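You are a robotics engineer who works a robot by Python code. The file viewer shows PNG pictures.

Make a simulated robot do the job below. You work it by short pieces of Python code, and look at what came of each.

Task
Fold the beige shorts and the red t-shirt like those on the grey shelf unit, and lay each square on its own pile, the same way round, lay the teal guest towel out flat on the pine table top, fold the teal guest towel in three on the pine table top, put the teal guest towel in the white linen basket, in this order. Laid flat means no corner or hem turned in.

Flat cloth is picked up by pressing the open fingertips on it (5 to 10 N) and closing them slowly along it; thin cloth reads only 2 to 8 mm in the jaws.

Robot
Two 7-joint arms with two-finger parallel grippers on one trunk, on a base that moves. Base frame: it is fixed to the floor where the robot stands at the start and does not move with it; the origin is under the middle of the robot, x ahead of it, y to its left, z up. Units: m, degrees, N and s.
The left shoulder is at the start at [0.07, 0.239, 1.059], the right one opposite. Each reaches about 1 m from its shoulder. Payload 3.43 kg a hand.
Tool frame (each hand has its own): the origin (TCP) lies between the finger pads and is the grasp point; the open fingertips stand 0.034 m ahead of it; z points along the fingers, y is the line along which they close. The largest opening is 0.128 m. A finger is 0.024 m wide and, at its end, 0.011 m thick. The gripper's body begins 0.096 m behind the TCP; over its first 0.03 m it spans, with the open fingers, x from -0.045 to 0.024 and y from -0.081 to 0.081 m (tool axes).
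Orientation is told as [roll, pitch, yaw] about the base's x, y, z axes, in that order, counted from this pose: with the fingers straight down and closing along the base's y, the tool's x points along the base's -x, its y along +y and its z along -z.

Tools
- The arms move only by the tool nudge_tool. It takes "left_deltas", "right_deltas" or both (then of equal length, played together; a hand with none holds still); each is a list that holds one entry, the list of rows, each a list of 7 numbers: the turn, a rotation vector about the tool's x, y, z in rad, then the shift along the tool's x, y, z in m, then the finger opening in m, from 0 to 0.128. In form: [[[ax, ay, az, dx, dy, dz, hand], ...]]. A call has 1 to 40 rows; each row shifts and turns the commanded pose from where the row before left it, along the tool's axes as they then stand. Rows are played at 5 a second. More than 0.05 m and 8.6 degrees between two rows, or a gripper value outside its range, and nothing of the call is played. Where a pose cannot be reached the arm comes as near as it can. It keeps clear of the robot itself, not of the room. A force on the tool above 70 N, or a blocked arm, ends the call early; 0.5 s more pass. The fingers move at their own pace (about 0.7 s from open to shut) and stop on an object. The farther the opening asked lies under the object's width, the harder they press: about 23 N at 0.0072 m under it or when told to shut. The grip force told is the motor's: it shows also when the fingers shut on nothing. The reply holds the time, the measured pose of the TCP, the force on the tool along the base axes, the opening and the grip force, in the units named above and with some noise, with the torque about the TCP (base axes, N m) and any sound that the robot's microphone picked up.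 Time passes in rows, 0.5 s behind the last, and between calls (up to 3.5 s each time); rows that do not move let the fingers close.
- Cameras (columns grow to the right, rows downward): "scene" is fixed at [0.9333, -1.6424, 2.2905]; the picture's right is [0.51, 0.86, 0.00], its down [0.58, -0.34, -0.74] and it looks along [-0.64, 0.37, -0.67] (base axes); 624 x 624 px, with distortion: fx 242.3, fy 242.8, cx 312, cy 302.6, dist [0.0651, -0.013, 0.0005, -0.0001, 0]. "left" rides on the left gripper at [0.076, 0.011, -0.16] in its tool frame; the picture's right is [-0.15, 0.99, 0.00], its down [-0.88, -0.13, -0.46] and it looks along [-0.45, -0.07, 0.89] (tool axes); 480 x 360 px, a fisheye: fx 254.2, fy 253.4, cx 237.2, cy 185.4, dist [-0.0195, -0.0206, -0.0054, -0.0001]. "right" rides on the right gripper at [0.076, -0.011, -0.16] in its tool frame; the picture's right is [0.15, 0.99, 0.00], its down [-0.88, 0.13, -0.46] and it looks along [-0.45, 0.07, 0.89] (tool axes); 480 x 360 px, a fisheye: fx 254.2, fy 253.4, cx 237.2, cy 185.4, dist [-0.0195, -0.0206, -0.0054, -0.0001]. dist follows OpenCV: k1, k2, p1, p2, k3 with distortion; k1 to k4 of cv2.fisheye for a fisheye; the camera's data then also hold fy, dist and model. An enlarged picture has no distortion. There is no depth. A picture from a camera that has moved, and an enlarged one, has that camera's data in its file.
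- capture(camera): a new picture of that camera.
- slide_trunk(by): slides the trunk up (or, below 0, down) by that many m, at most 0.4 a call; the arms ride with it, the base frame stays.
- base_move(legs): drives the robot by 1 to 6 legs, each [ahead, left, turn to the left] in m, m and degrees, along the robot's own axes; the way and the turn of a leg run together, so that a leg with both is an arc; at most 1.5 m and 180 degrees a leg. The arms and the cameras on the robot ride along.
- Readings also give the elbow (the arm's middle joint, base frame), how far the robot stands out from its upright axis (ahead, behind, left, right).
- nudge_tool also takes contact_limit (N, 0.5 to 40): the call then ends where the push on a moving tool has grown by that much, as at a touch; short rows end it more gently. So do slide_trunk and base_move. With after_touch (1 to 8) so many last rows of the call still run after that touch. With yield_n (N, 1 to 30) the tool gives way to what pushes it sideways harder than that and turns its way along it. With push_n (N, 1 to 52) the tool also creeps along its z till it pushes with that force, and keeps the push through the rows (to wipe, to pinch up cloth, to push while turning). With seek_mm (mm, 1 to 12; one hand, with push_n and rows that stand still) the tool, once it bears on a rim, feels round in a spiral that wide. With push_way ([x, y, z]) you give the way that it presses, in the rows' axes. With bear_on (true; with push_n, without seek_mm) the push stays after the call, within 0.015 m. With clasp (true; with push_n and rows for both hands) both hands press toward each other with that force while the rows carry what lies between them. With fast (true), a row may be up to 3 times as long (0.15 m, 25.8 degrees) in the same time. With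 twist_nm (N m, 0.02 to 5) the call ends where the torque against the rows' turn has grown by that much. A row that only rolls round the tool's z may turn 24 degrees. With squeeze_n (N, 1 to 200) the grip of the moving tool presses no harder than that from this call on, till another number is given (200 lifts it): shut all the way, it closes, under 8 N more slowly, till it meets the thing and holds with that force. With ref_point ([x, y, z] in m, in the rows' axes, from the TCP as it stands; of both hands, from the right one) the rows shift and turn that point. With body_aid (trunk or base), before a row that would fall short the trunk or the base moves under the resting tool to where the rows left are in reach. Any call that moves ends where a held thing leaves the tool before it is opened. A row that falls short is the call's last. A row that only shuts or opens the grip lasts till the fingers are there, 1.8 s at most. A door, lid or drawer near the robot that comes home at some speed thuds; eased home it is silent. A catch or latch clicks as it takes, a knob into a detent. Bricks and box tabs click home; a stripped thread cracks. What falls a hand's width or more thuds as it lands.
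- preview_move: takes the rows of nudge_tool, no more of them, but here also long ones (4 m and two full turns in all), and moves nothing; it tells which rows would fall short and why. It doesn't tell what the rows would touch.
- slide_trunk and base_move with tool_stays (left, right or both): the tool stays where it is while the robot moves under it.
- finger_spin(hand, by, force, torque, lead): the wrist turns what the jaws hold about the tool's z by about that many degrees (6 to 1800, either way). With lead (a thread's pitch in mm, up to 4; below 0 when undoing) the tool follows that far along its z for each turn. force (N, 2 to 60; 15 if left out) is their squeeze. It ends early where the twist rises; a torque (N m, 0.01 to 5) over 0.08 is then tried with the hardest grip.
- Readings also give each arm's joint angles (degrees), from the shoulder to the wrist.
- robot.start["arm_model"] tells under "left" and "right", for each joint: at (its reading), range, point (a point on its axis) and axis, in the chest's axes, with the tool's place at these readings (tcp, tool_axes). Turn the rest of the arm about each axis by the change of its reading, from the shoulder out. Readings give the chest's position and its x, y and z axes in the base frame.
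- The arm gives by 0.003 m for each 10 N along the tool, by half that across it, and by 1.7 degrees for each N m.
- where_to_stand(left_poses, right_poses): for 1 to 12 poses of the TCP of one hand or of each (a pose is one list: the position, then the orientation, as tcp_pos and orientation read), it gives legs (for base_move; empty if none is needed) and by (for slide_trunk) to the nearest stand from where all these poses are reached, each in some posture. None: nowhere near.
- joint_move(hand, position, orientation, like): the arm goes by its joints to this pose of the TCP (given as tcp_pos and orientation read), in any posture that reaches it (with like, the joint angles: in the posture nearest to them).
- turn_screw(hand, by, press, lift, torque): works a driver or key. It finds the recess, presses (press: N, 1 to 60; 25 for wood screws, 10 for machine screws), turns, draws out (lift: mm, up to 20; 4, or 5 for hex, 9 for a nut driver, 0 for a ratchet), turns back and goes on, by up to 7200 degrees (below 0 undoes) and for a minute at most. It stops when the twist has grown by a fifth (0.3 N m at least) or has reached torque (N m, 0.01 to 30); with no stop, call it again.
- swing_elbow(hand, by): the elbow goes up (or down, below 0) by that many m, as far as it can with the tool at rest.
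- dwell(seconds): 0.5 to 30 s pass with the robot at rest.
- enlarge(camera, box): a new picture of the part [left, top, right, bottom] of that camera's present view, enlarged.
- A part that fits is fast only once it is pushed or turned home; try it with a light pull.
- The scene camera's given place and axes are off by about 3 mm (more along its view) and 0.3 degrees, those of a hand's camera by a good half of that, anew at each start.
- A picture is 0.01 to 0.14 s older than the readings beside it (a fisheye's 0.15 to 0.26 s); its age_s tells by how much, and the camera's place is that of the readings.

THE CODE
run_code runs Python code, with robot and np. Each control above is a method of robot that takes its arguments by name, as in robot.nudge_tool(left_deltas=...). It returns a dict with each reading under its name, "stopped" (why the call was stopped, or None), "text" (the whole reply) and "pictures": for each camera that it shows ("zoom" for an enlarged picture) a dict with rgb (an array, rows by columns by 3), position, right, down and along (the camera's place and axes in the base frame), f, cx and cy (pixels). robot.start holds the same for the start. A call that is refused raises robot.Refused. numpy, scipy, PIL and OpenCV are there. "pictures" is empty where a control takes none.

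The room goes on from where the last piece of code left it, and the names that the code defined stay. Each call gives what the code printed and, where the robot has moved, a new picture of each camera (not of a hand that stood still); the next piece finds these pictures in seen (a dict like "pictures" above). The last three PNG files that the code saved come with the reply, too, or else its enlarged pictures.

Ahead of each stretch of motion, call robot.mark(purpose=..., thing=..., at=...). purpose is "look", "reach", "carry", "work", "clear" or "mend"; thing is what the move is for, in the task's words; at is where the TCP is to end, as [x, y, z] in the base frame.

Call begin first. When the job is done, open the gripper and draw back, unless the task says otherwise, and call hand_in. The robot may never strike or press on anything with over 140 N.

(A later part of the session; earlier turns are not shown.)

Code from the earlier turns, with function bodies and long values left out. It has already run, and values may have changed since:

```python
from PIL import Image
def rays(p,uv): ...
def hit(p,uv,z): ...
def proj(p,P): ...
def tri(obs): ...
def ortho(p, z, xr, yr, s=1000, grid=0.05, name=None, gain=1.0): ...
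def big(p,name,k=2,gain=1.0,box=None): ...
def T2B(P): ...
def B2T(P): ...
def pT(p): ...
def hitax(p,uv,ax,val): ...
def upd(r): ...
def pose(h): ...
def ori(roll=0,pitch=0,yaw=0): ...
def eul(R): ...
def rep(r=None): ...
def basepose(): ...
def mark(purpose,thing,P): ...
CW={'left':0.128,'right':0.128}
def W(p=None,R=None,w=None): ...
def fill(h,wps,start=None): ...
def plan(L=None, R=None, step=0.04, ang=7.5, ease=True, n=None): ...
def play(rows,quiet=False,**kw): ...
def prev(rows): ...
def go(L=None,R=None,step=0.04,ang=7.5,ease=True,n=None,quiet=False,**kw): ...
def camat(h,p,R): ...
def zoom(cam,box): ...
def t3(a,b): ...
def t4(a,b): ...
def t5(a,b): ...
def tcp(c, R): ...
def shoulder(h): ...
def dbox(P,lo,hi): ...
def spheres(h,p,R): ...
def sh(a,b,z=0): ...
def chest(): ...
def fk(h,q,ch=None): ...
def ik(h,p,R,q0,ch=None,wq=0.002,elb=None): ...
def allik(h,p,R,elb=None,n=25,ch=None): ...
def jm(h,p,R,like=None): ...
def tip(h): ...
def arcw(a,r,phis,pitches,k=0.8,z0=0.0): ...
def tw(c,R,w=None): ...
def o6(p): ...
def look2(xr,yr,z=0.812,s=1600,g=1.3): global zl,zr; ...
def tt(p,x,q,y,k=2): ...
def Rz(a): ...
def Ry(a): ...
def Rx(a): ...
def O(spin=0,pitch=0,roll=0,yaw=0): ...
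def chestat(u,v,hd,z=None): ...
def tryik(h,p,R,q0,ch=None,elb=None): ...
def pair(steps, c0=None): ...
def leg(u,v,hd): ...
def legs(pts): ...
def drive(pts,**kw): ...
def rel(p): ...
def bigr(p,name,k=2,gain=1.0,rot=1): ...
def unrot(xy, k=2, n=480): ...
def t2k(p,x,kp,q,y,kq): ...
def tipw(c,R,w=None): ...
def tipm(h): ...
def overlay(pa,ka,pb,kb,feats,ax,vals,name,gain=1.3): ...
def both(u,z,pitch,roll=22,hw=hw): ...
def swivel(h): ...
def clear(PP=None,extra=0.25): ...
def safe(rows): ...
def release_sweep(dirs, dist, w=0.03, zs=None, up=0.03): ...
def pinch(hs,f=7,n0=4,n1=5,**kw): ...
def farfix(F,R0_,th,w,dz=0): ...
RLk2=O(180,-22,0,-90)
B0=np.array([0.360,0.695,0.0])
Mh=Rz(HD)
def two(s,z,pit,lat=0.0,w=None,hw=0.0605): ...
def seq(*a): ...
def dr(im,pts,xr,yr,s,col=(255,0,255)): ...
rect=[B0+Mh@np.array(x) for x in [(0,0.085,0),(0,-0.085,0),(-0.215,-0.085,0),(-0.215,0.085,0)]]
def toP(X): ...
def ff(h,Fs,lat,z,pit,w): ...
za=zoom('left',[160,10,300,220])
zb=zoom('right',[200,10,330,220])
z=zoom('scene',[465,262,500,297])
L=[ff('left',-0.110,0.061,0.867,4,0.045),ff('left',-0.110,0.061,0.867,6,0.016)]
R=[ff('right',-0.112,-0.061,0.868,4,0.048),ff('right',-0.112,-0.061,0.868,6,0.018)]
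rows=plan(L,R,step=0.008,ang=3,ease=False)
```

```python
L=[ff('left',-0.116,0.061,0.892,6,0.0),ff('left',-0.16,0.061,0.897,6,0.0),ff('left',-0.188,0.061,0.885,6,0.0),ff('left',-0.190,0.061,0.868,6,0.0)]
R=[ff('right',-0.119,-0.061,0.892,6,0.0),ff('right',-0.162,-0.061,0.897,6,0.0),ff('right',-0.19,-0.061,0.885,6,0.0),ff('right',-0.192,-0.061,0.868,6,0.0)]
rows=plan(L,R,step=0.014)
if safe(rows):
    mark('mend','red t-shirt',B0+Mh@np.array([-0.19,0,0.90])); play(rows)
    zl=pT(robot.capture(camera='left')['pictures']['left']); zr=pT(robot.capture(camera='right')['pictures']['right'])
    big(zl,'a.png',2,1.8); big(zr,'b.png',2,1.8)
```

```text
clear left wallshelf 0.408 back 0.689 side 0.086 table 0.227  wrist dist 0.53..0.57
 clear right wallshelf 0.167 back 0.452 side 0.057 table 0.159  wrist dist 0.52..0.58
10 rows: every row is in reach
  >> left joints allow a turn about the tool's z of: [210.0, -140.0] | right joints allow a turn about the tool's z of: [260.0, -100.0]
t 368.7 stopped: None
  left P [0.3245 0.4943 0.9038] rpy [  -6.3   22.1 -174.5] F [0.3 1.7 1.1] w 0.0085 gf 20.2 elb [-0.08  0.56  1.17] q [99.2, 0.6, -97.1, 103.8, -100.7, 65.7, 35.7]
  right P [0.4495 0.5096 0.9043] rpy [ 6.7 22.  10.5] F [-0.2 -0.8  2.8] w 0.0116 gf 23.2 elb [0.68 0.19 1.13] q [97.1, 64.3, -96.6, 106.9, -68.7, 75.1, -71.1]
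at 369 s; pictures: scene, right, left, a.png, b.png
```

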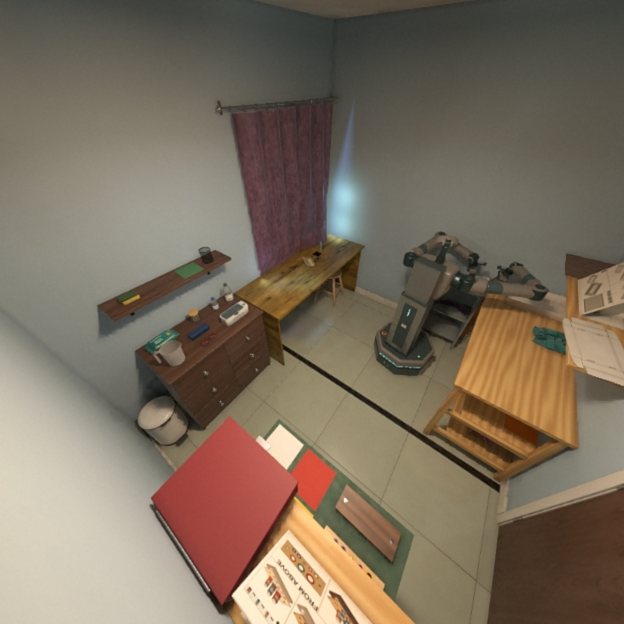

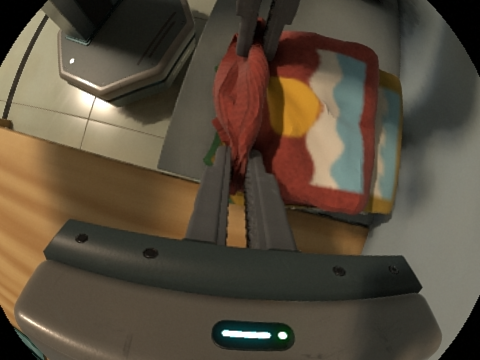

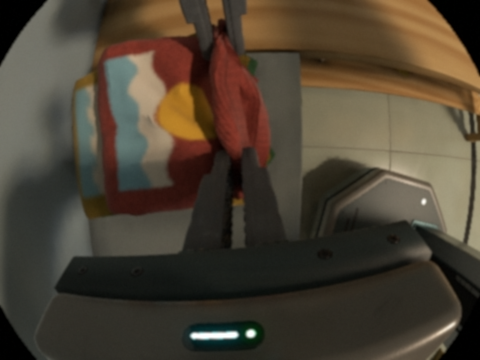

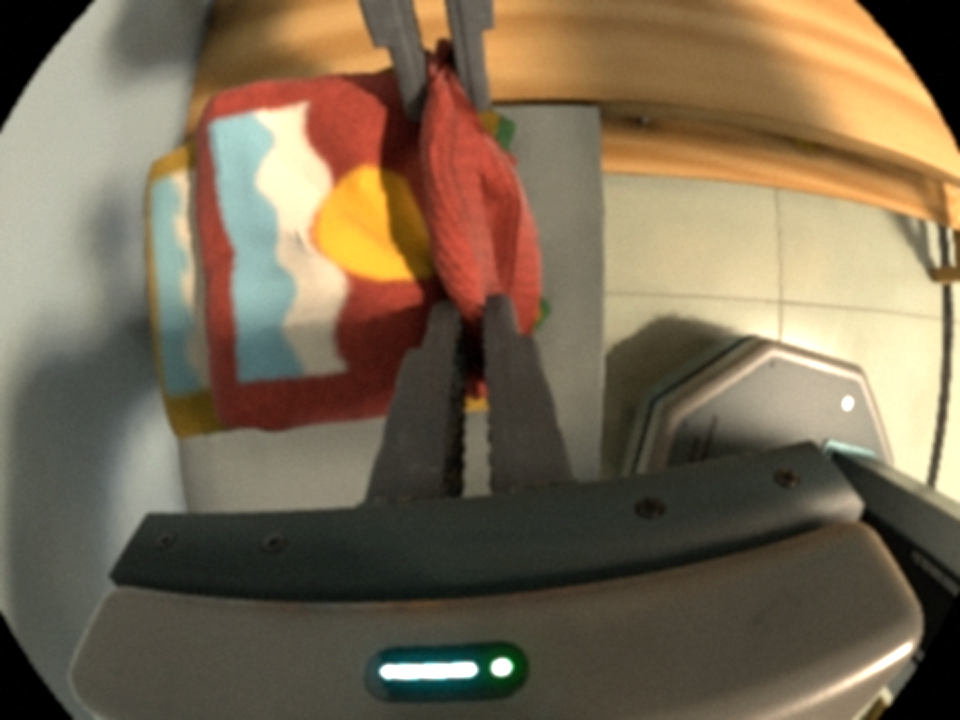

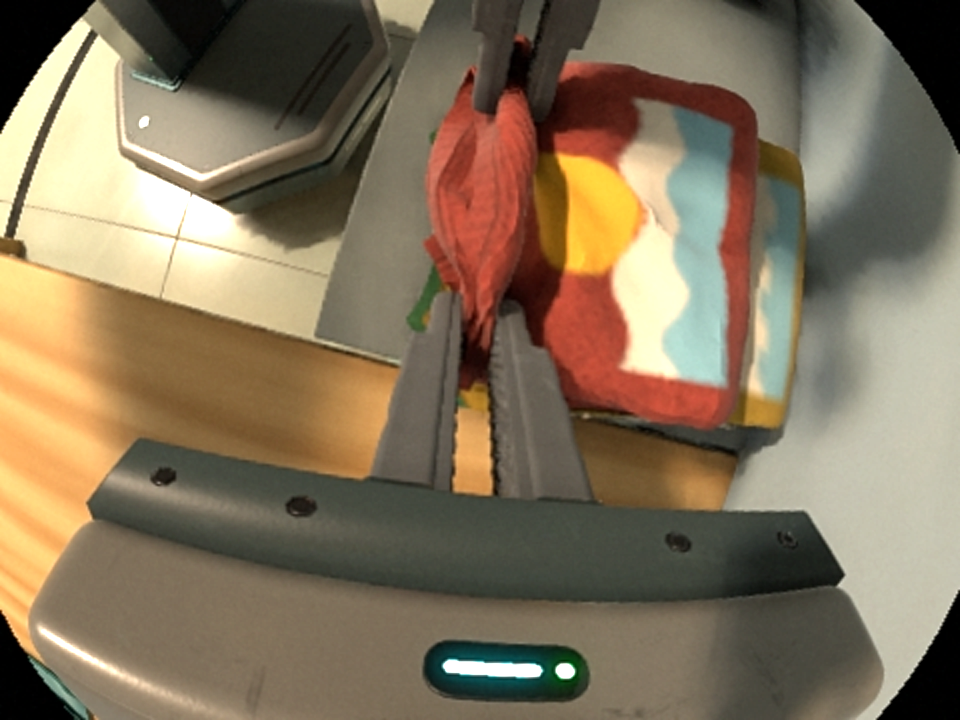

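```python
CW['left']=0.008;CW['right']=0.011
L=[ff('left',-0.185,0.061,0.867,6,0.016),ff('left',-0.185,0.061,0.867,2,0.045),ff('left',-0.185,0.061,0.867,0,0.08)]
R=[ff('right',-0.186,-0.061,0.867,6,0.02),ff('right',-0.186,-0.061,0.867,2,0.048),ff('right',-0.186,-0.061,0.867,0,0.085)]
rows=plan(L,R,step=0.009,ang=3)
if safe(rows):
    play(rows)
    za=zoom('left',[60,0,380,280]); zb=zoom('right',[100,0,420,280])
    big(za,'a.png',1.8,1.8); big(zb,'b.png',1.8,1.8)
```

```text
clear left wallshelf 0.409 back 0.687 side 0.159 table 0.226  wrist dist 0.53..0.53
 clear right wallshelf 0.169 back 0.451 side 0.130 table 0.157  wrist dist 0.51..0.52
5 rows: every row is in reach
  >> left joints allow a turn about the tool's z of: [210.0, -140.0] | right joints allow a turn about the tool's z of: [250.0, -100.0]
t 371.2 stopped: None
  left P [0.3296 0.4633 0.9028] rpy [  -0.5   21.8 -171.9] F [-0.5  1.9  0. ] w 0.0798 gf 0.0 elb [-0.08  0.56  1.16] q [97.7, -0.2, -95.2, 104.5, -97.6, 65.4, 37.6]
  right P [0.4536 0.4781 0.9031] rpy [-0.1 22.1  7.9] F [ 0.2 -0.5  1.7] w 0.0848 gf 0.2 elb [0.68 0.18 1.13] q [97.5, 65.3, -97.0, 108.2, -66.8, 80.4, -68.9]
at 371 s; pictures: scene, right, left, a.png, b.png
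```

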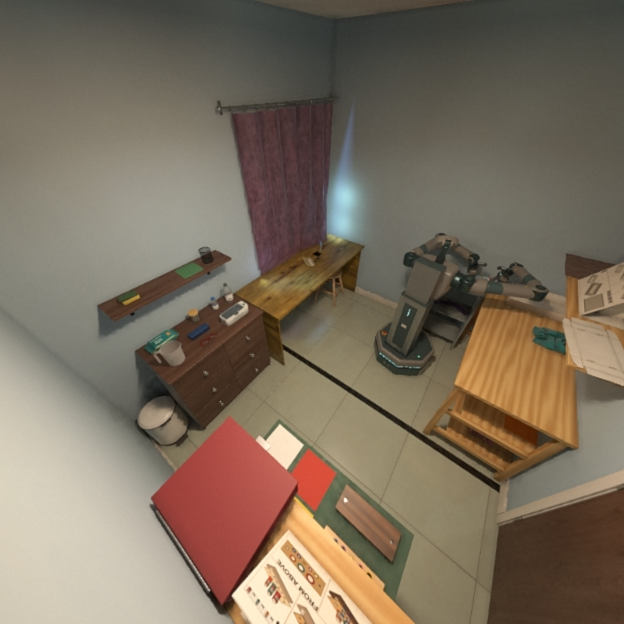

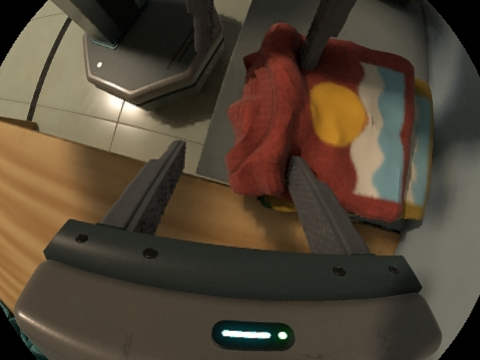

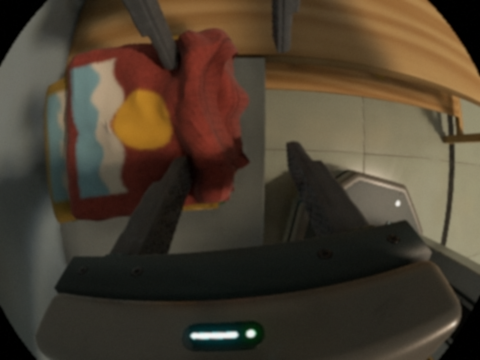

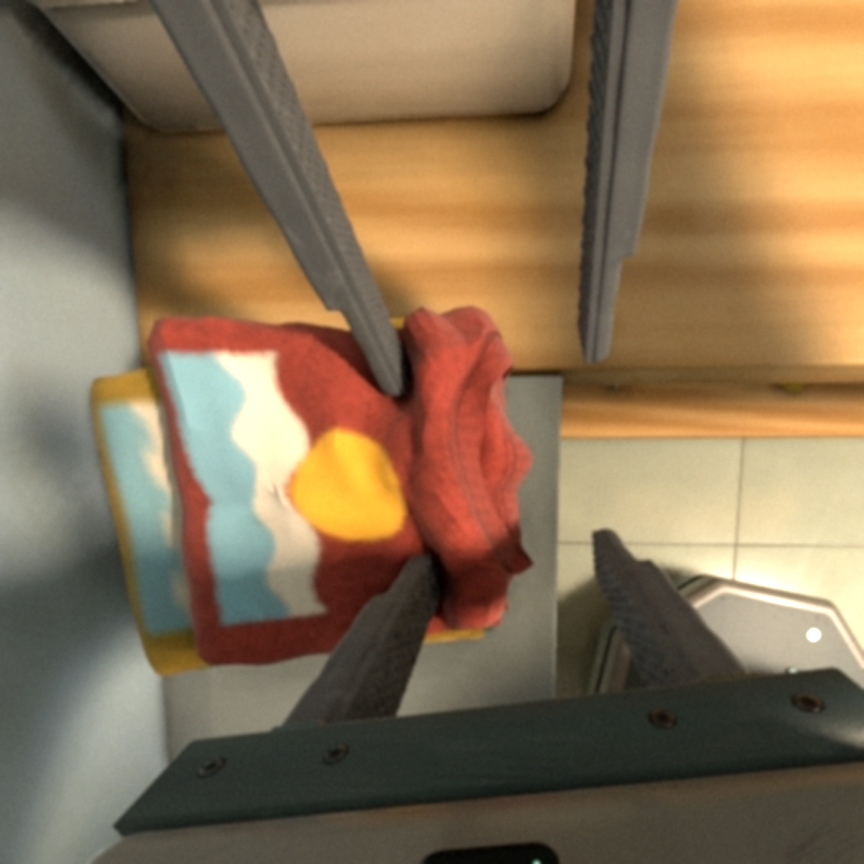

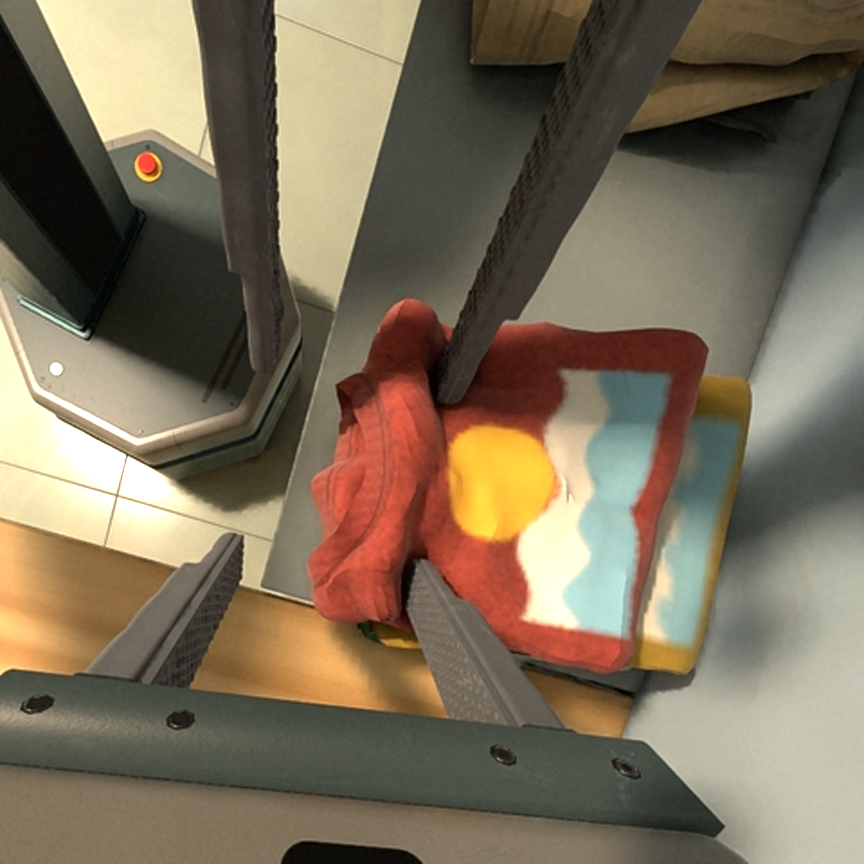

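```python
for nm,a,b in [('red print FR',(160,351),(632,636)),('red print FL',(218,623),(669,375)),('yel print FR',(101,404),(693,647)),('yel print FL',(147,634),(738,419)),('collar tip L',(531,567),(337,384)),('red print NR',(276,352),(526,620)),('red print NL',(326,614),(560,370))]:
    X,e=tri([(za,(a[0]/1.8,a[1]/1.8)),(zb,(b[0]/1.8,b[1]/1.8))]); print(nm,X,e,toP(X))
for p,n in((za,'o1.png'),(zb,'o2.png')):
    im=ortho(p,0.855,(0.22,0.54),(0.40,0.74),s=2000,gain=1.8); Image.fromarray(dr(im,rect,(0.22,0.54),(0.40,0.74),2000)).save(n)
```

```text
red print FR [0.4332 0.6213 0.9012] [0.0022, 0.0022] [-0.083 -0.062  0.901]
red print FL [0.3108 0.6065 0.8929] [0.0001, 0.0001] [-0.081  0.061  0.893]
yel print FR [0.4269 0.6958 0.8607] [0.0019, 0.0019] [-0.008 -0.066  0.861]
yel print FL [0.2983 0.6771 0.861 ] [0.0004, 0.0004] [-0.009  0.064  0.861]
collar tip L [0.3385 0.4557 0.8439] [0.0005, 0.0005] [-0.234  0.055  0.844]
red print NR [0.4391 0.5781 0.8859] [0.0024, 0.0024] [-0.127 -0.062  0.886]
red print NL [0.3135 0.5626 0.8756] [0.001, 0.001] [-0.125  0.064  0.876]
at 371 s; pictures: o1.png, o2.png
```

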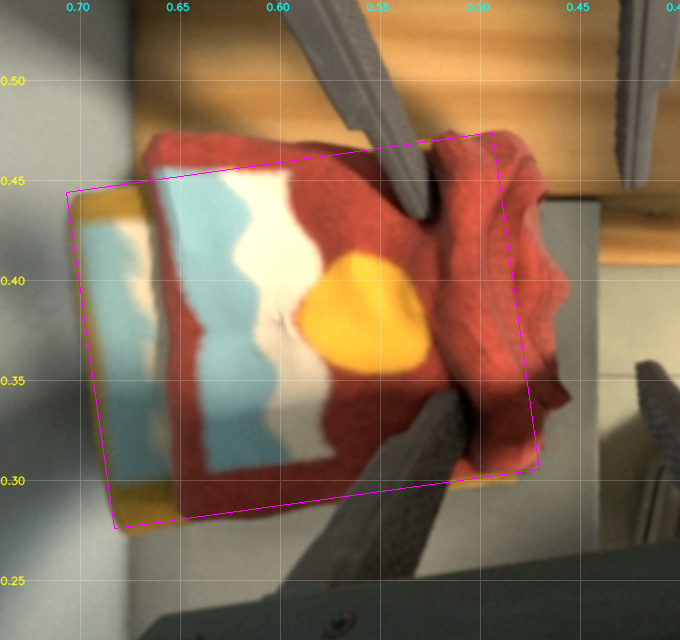

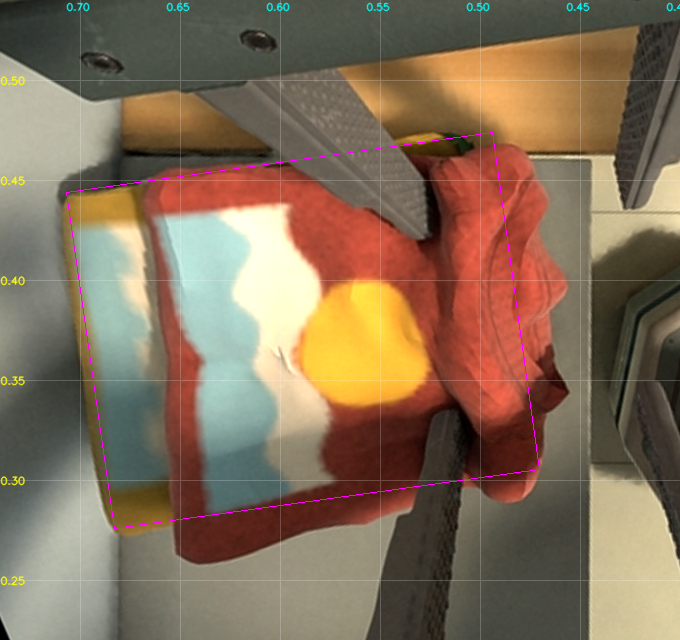

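```python
L=[ff('left',-0.180,0.061,0.895,0,0.08),ff('left',-0.15,0.060,0.925,0,0.07),ff('left',-0.09,0.059,0.935,0,0.055),ff('left',-0.062,0.058,0.925,0,0.05)]
R=[ff('right',-0.181,-0.061,0.895,0,0.085),ff('right',-0.15,-0.060,0.925,0,0.07),ff('right',-0.09,-0.059,0.935,0,0.055),ff('right',-0.062,-0.058,0.925,0,0.05)]
rows=plan(L,R,step=0.025)
if safe(rows):
    mark('reach','red t-shirt',B0+Mh@np.array([-0.087,0,0.90])); play(rows)
    za=zoom('left',[120,0,420,280]); zb=zoom('right',[60,0,360,280])
    big(za,'a.png',1.8,1.8); big(zb,'b.png',1.8,1.8)
    im=ortho(zb,0.88,(0.22,0.54),(0.40,0.74),s=2000,gain=1.8); Image.fromarray(dr(im,rect,(0.22,0.54),(0.40,0.74),2000)).save('o2.png')
```

```text
clear left wallshelf 0.403 back 0.686 side 0.042 table 0.228  wrist dist 0.53..0.61
 clear right wallshelf 0.164 back 0.451 side 0.011 table 0.165  wrist dist 0.51..0.63
9 rows: every row is in reach
  >> left joints allow a turn about the tool's z of: [180.0, -160.0] | right joints allow a turn about the tool's z of: [260.0, -100.0]
t 374.0 stopped: None
  left P [0.3131 0.6012 0.9601] rpy [   0.1   22.2 -172.3] F [-0.1  0.9  0.2] w 0.0512 gf 0.1 elb [-0.12  0.57  1.17] q [98.2, 5.3, -89.8, 86.3, -86.3, 69.5, 11.2]
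  right P [0.4316 0.6169 0.9604] rpy [-0.3 22.1  7.9] F [-0.  -1.3  2.2] w 0.0516 gf 0.0 elb [0.62 0.3  1.16] q [100.4, 46.4, -95.5, 81.5, -62.1, 87.2, -74.6]
at 374 s; pictures: scene, right, left, a.png, b.png, o2.png
```

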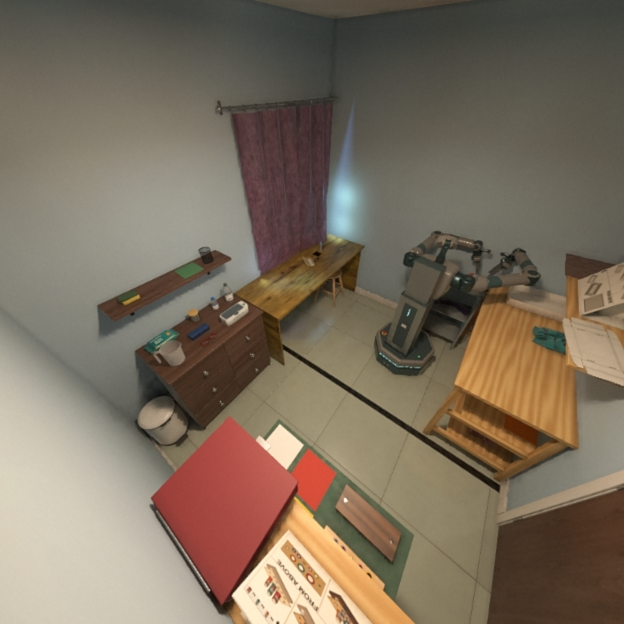

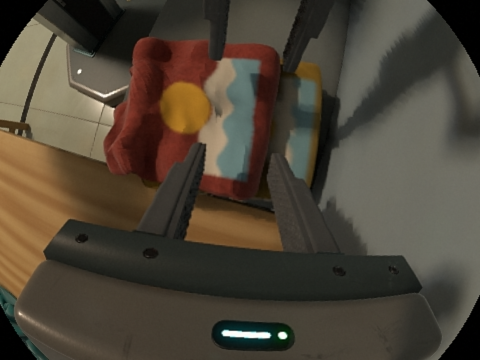

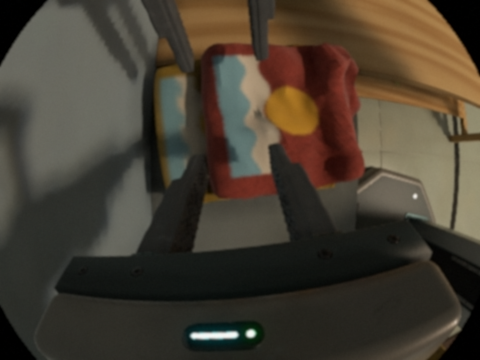

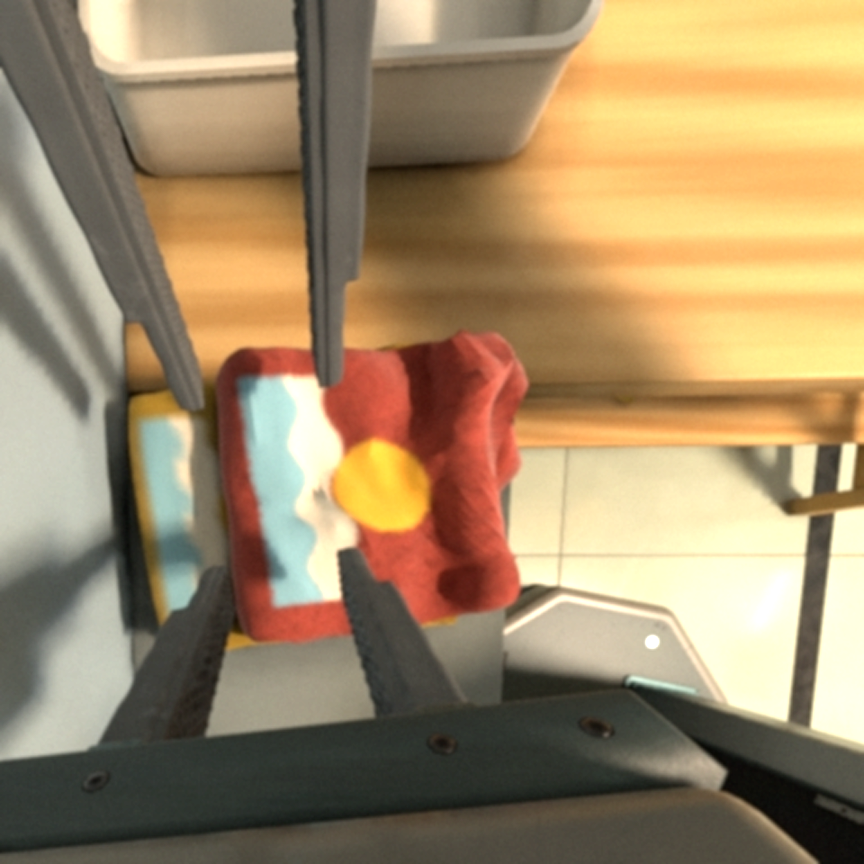

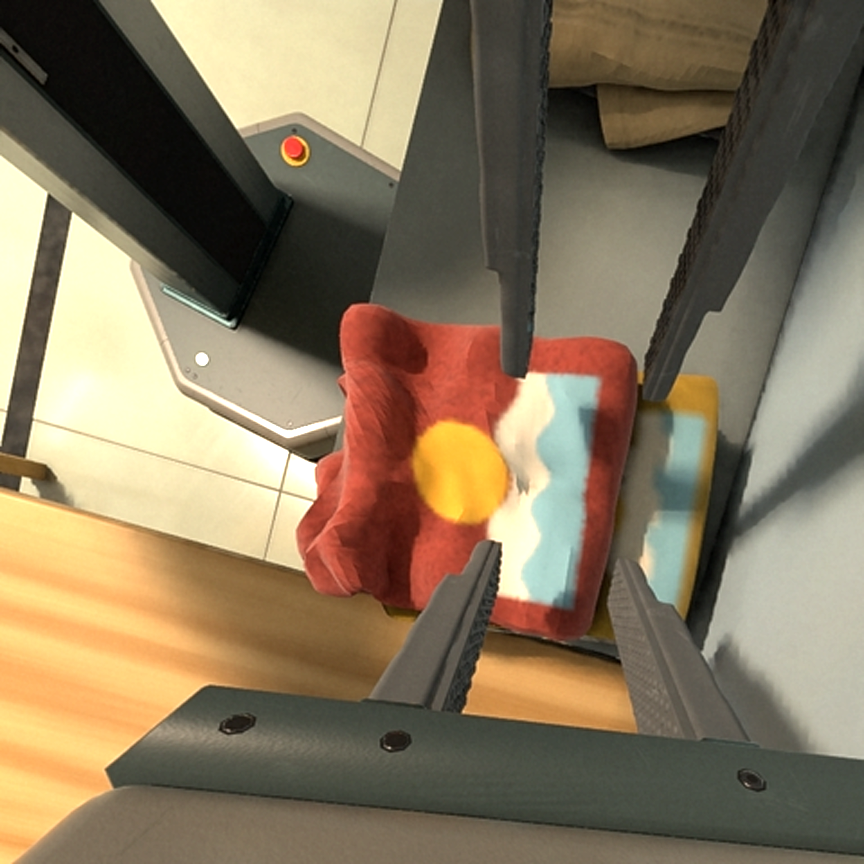

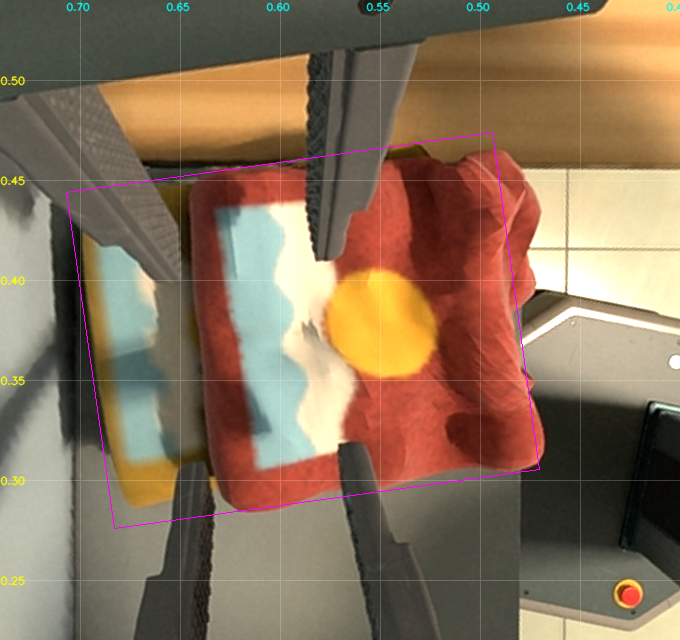

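```python
def nf(h,Ns,lat,z,pit,w,wc=None):
    Rb=RLk2 if h=='left' else O(-180,-22,0,90)
    Mx=Mh@Ry(-pit); N=B0+Mh@np.array([Ns,lat,z])
    return tw(N+Mx@np.array([w/2,0,0]),Mx@Rb,w if wc is None else wc)
def both(f,*a): return [f('left',x[0],0.058,*x[1:]) for x in a],[f('right',x[0],-0.058,*x[1:]) for x in a]
L,R=both(nf,(-0.106,0.895,3,0.053),(-0.106,0.8645,3,0.053))
rows=plan(L,R,step=0.016)
if safe(rows):
    play(rows)
    za=zoom('left',[120,0,420,280]); zb=zoom('right',[60,0,360,280])
    big(za,'a.png',1.8,1.8); big(zb,'b.png',1.8,1.8)
```

```text
clear left wallshelf 0.416 back 0.702 side 0.041 table 0.237  wrist dist 0.60..0.61
 clear right wallshelf 0.183 back 0.472 side 0.010 table 0.161  wrist dist 0.62..0.63
5 rows: every row is in reach
  >> left joints allow a turn about the tool's z of: [180.0, -160.0] | right joints allow a turn about the tool's z of: [270.0, -100.0]
t 375.4 stopped: None
  left P [0.3128 0.6058 0.9018] rpy [  -3.3   21.8 -173.1] F [0.  1.3 0.7] w 0.0512 gf 0.1 elb [-0.11  0.57  1.14] q [95.4, 5.0, -94.8, 88.3, -93.0, 65.1, 14.2]
  right P [0.4303 0.6232 0.902 ] rpy [ 3.4 21.8  9.3] F [ 0.3 -0.7  2.7] w 0.0516 gf 0.0 elb [0.63 0.3  1.13] q [95.1, 47.8, -95.6, 84.2, -66.3, 79.6, -76.2]
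at 376 s; pictures: scene, right, left, a.png, b.png
```

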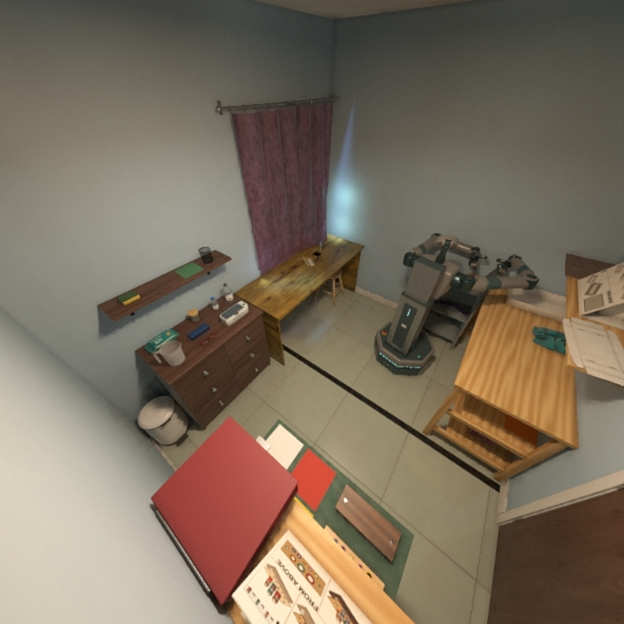

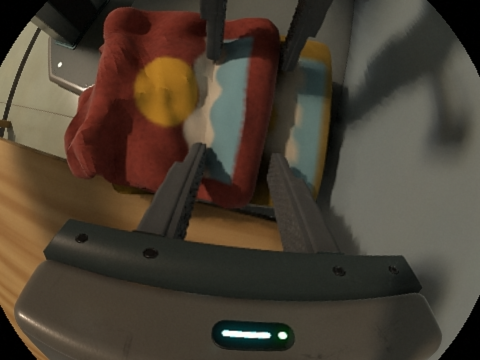

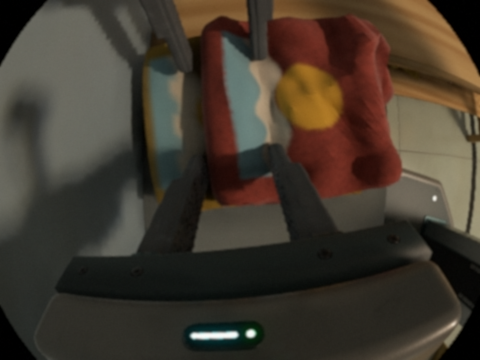

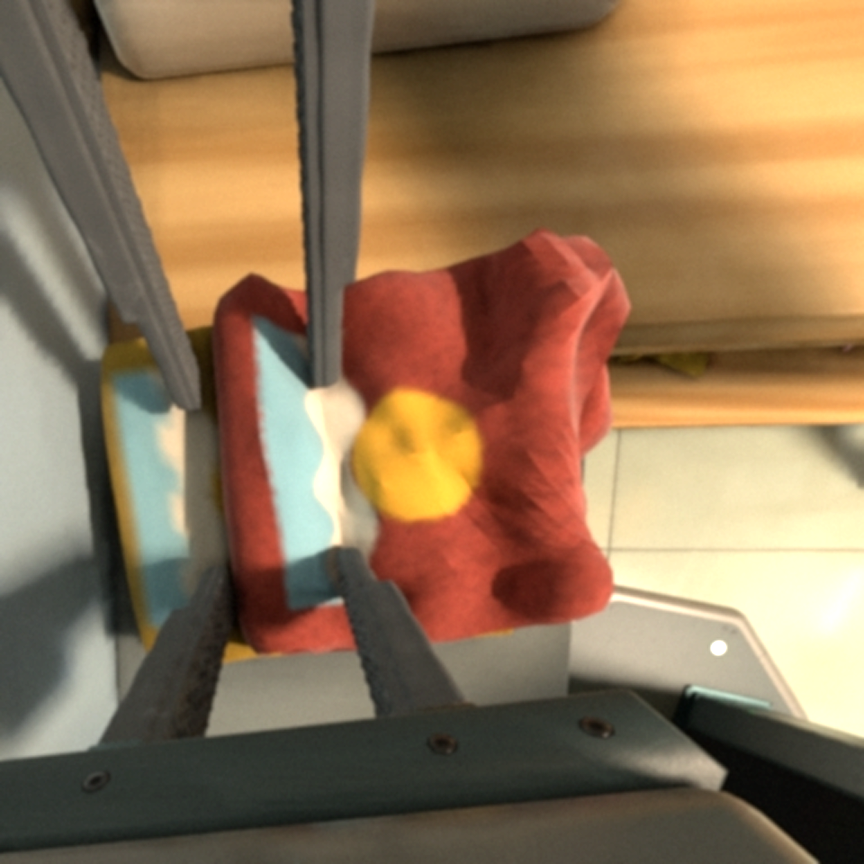

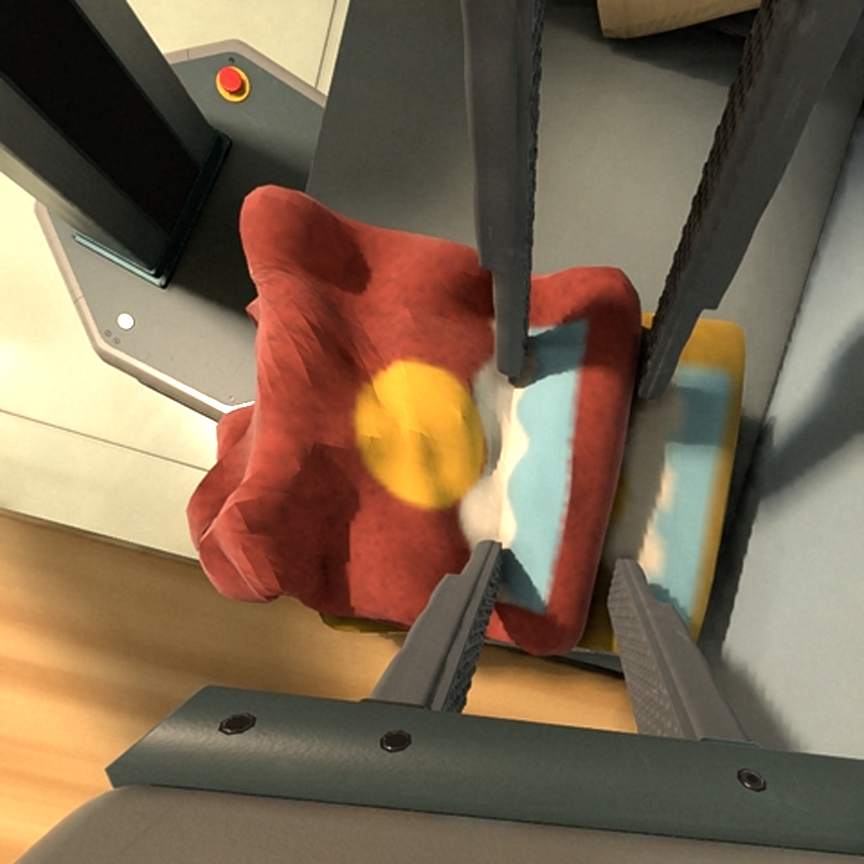

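```python
L,R=both(nf,(-0.106,0.863,1,0.035),(-0.106,0.863,0,0.016))
rows=plan(L,R,step=0.006,ang=3,ease=False)
for h in rows: rows[h]+= [[0,0,0,0,0,0,0.0]]
if safe(rows):
    r=play(rows)
    if min(r['left_width'],r['right_width'])>0.004:
        L,R=both(nf,(-0.098,0.875,6,0.008,0.0),(-0.075,0.880,16,0.008,0.0),(-0.048,0.876,25,0.008,0.0))
        rows=plan(L,R,step=0.008,ang=3)
        if safe(rows):
            mark('carry','red t-shirt',B0+Mh@np.array([-0.055,0,0.91])); play(rows)
    za=zoom('left',[150,0,450,280]); zb=zoom('right',[30,0,330,280])
    big(za,'a.png',1.8,1.8); big(zb,'b.png',1.8,1.8)
    im=ortho(zb,0.87,(0.22,0.54),(0.40,0.74),s=2000,gain=1.8); Image.fromarray(dr(im,rect,(0.22,0.54),(0.40,0.74),2000)).save('o2.png')
```

```text
clear left wallshelf 0.424 back 0.701 side 0.043 table 0.236  wrist dist 0.60..0.60
 clear right wallshelf 0.191 back 0.472 side 0.011 table 0.160  wrist dist 0.61..0.62
4 rows: every row is in reach
  >> left joints allow a turn about the tool's z of: [180.0, -160.0] | right joints allow a turn about the tool's z of: [260.0, -100.0]
t 379.6 stopped: None
  left P [0.3147 0.5897 0.8993] rpy [   0.    22.  -171.8] F [0.1 2.  0.7] w 0.0077 gf 21.5 elb [-0.11  0.57  1.14] q [94.5, 5.1, -93.9, 89.1, -91.3, 65.1, 15.1]
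  right P [0.4329 0.6061 0.8991] rpy [-0.2 22.2  7.8] F [-0.1 -0.6  2.9] w 0.0085 gf 21.6 elb [0.63 0.29 1.13] q [95.0, 48.5, -95.9, 85.0, -65.3, 82.0, -75.1]
 clear left wallshelf 0.419 back 0.697 side 0.053 table 0.221  wrist dist 0.56..0.60
 clear right wallshelf 0.183 back 0.464 side 0.022 table 0.139  wrist dist 0.57..0.61
10 rows: every row is in reach
  >> left joints allow a turn about the tool's z of: [210.0, -190.0] | right joints allow a turn about the tool's z of: [270.0, -90.0]
t 382.3 stopped: None
  left P [0.3086 0.6277 0.9102] rpy [-26.4  20.1 178.1] F [ 0.9  0.8 -0.9] w 0.0076 gf 20.4 elb [-0.1   0.56  1.18] q [100.6, 2.8, -102.2, 96.3, -113.4, 66.8, 26.2]
  right P [0.4271 0.6438 0.9107] rpy [26.8 19.5 17.4] F [ 0.3 -1.1  2.3] w 0.0083 gf 21.3 elb [0.66 0.25 1.12] q [92.4, 55.8, -92.7, 96.4, -75.2, 59.0, -77.8]
at 383 s; pictures: scene, right, left, a.png, b.png, o2.png
```

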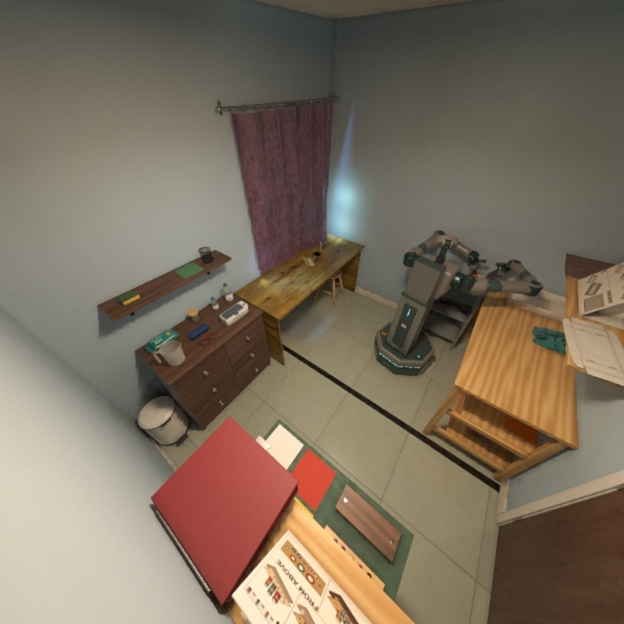

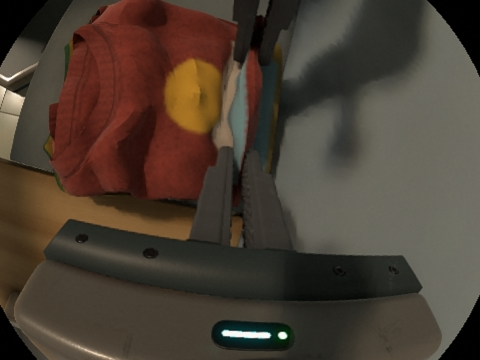

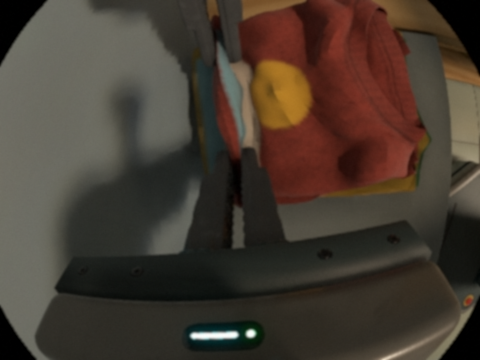

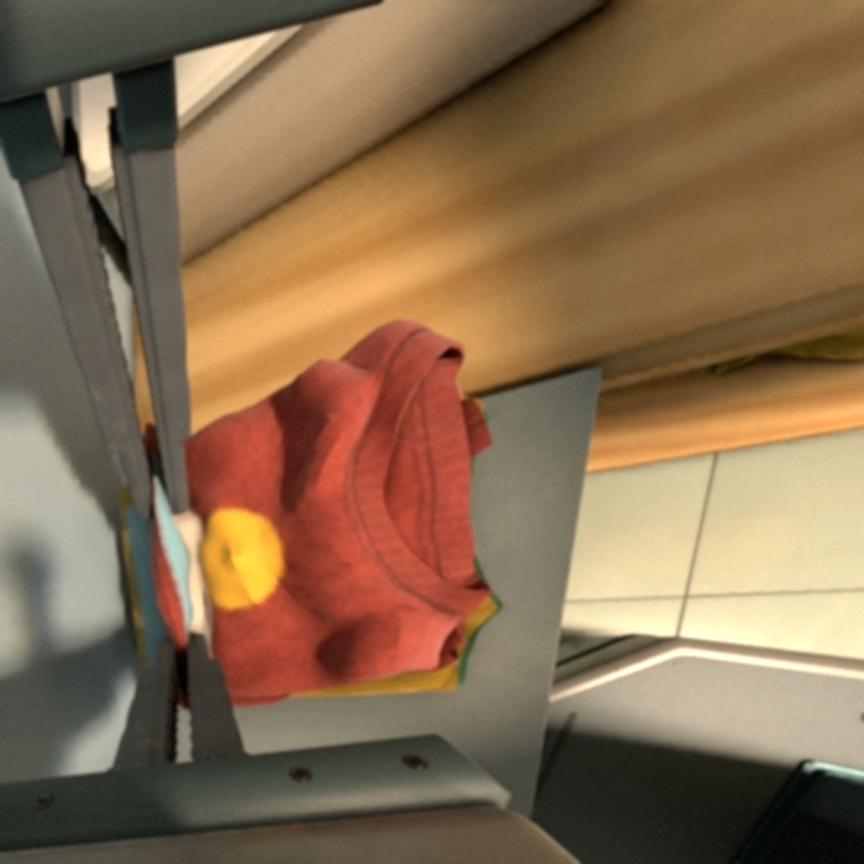

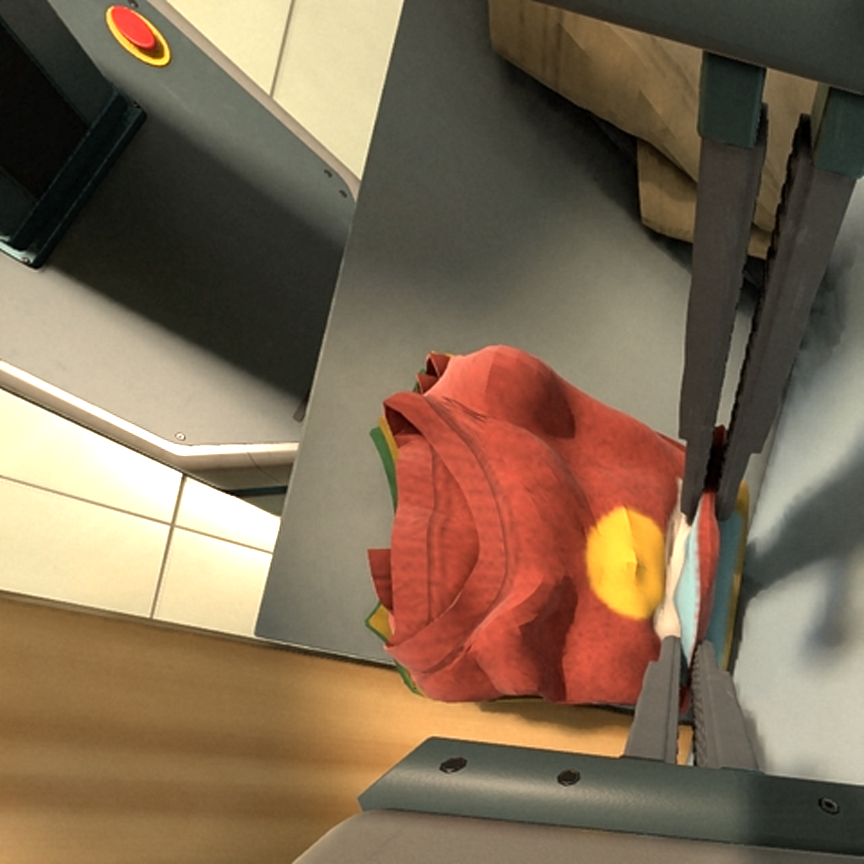

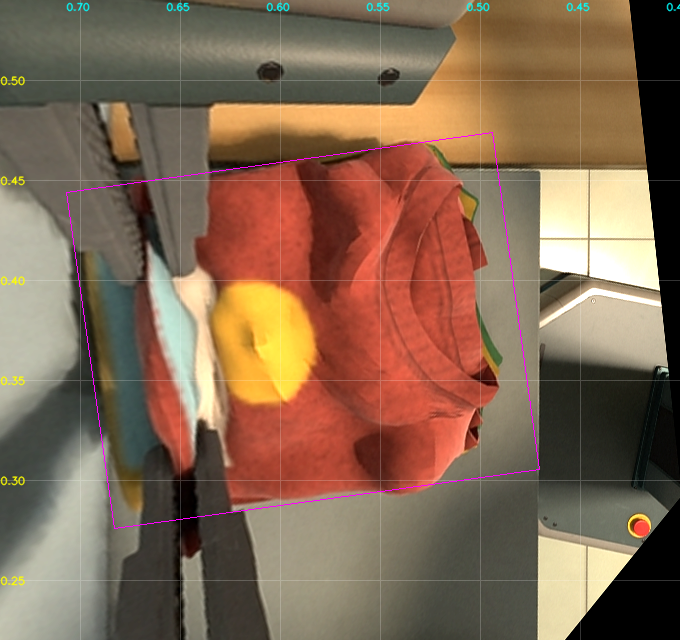

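```python
CW['left']=0.008;CW['right']=0.008
L,R=both(nf,(-0.048,0.868,25,0.016),(-0.048,0.867,25,0.042))
rows=plan(L,R,step=0.006,ang=3)
if safe(rows):
    mark('clear','red t-shirt',B0+Mh@np.array([-0.05,0,0.91])); play(rows)
    za=zoom('left',[130,0,430,280]); zb=zoom('right',[50,0,350,280])
    big(za,'a.png',1.8,1.8); big(zb,'b.png',1.8,1.8)
```

```text
clear left wallshelf 0.424 back 0.697 side 0.048 table 0.217  wrist dist 0.56..0.57
 clear right wallshelf 0.187 back 0.465 side 0.017 table 0.133  wrist dist 0.57..0.58
5 rows: every row is in reach
  >> left joints allow a turn about the tool's z of: [200.0, -190.0] | right joints allow a turn about the tool's z of: [280.0, -90.0]
t 385.1 stopped: None
  left P [0.3075 0.6426 0.9087] rpy [-26.4  19.6 178.7] F [ 0.2  0.4 -1.3] w 0.0419 gf 0.1 elb [-0.1   0.56  1.18] q [100.3, 2.9, -102.3, 94.0, -112.8, 66.4, 24.3]
  right P [0.4251 0.6595 0.9084] rpy [26.6 19.9 17.8] F [ 0.8 -0.6  1.5] w 0.0422 gf 0.5 elb [0.65 0.26 1.12] q [91.8, 53.6, -92.2, 92.9, -74.2, 59.6, -79.8]
at 386 s; pictures: scene, right, left, a.png, b.png
```

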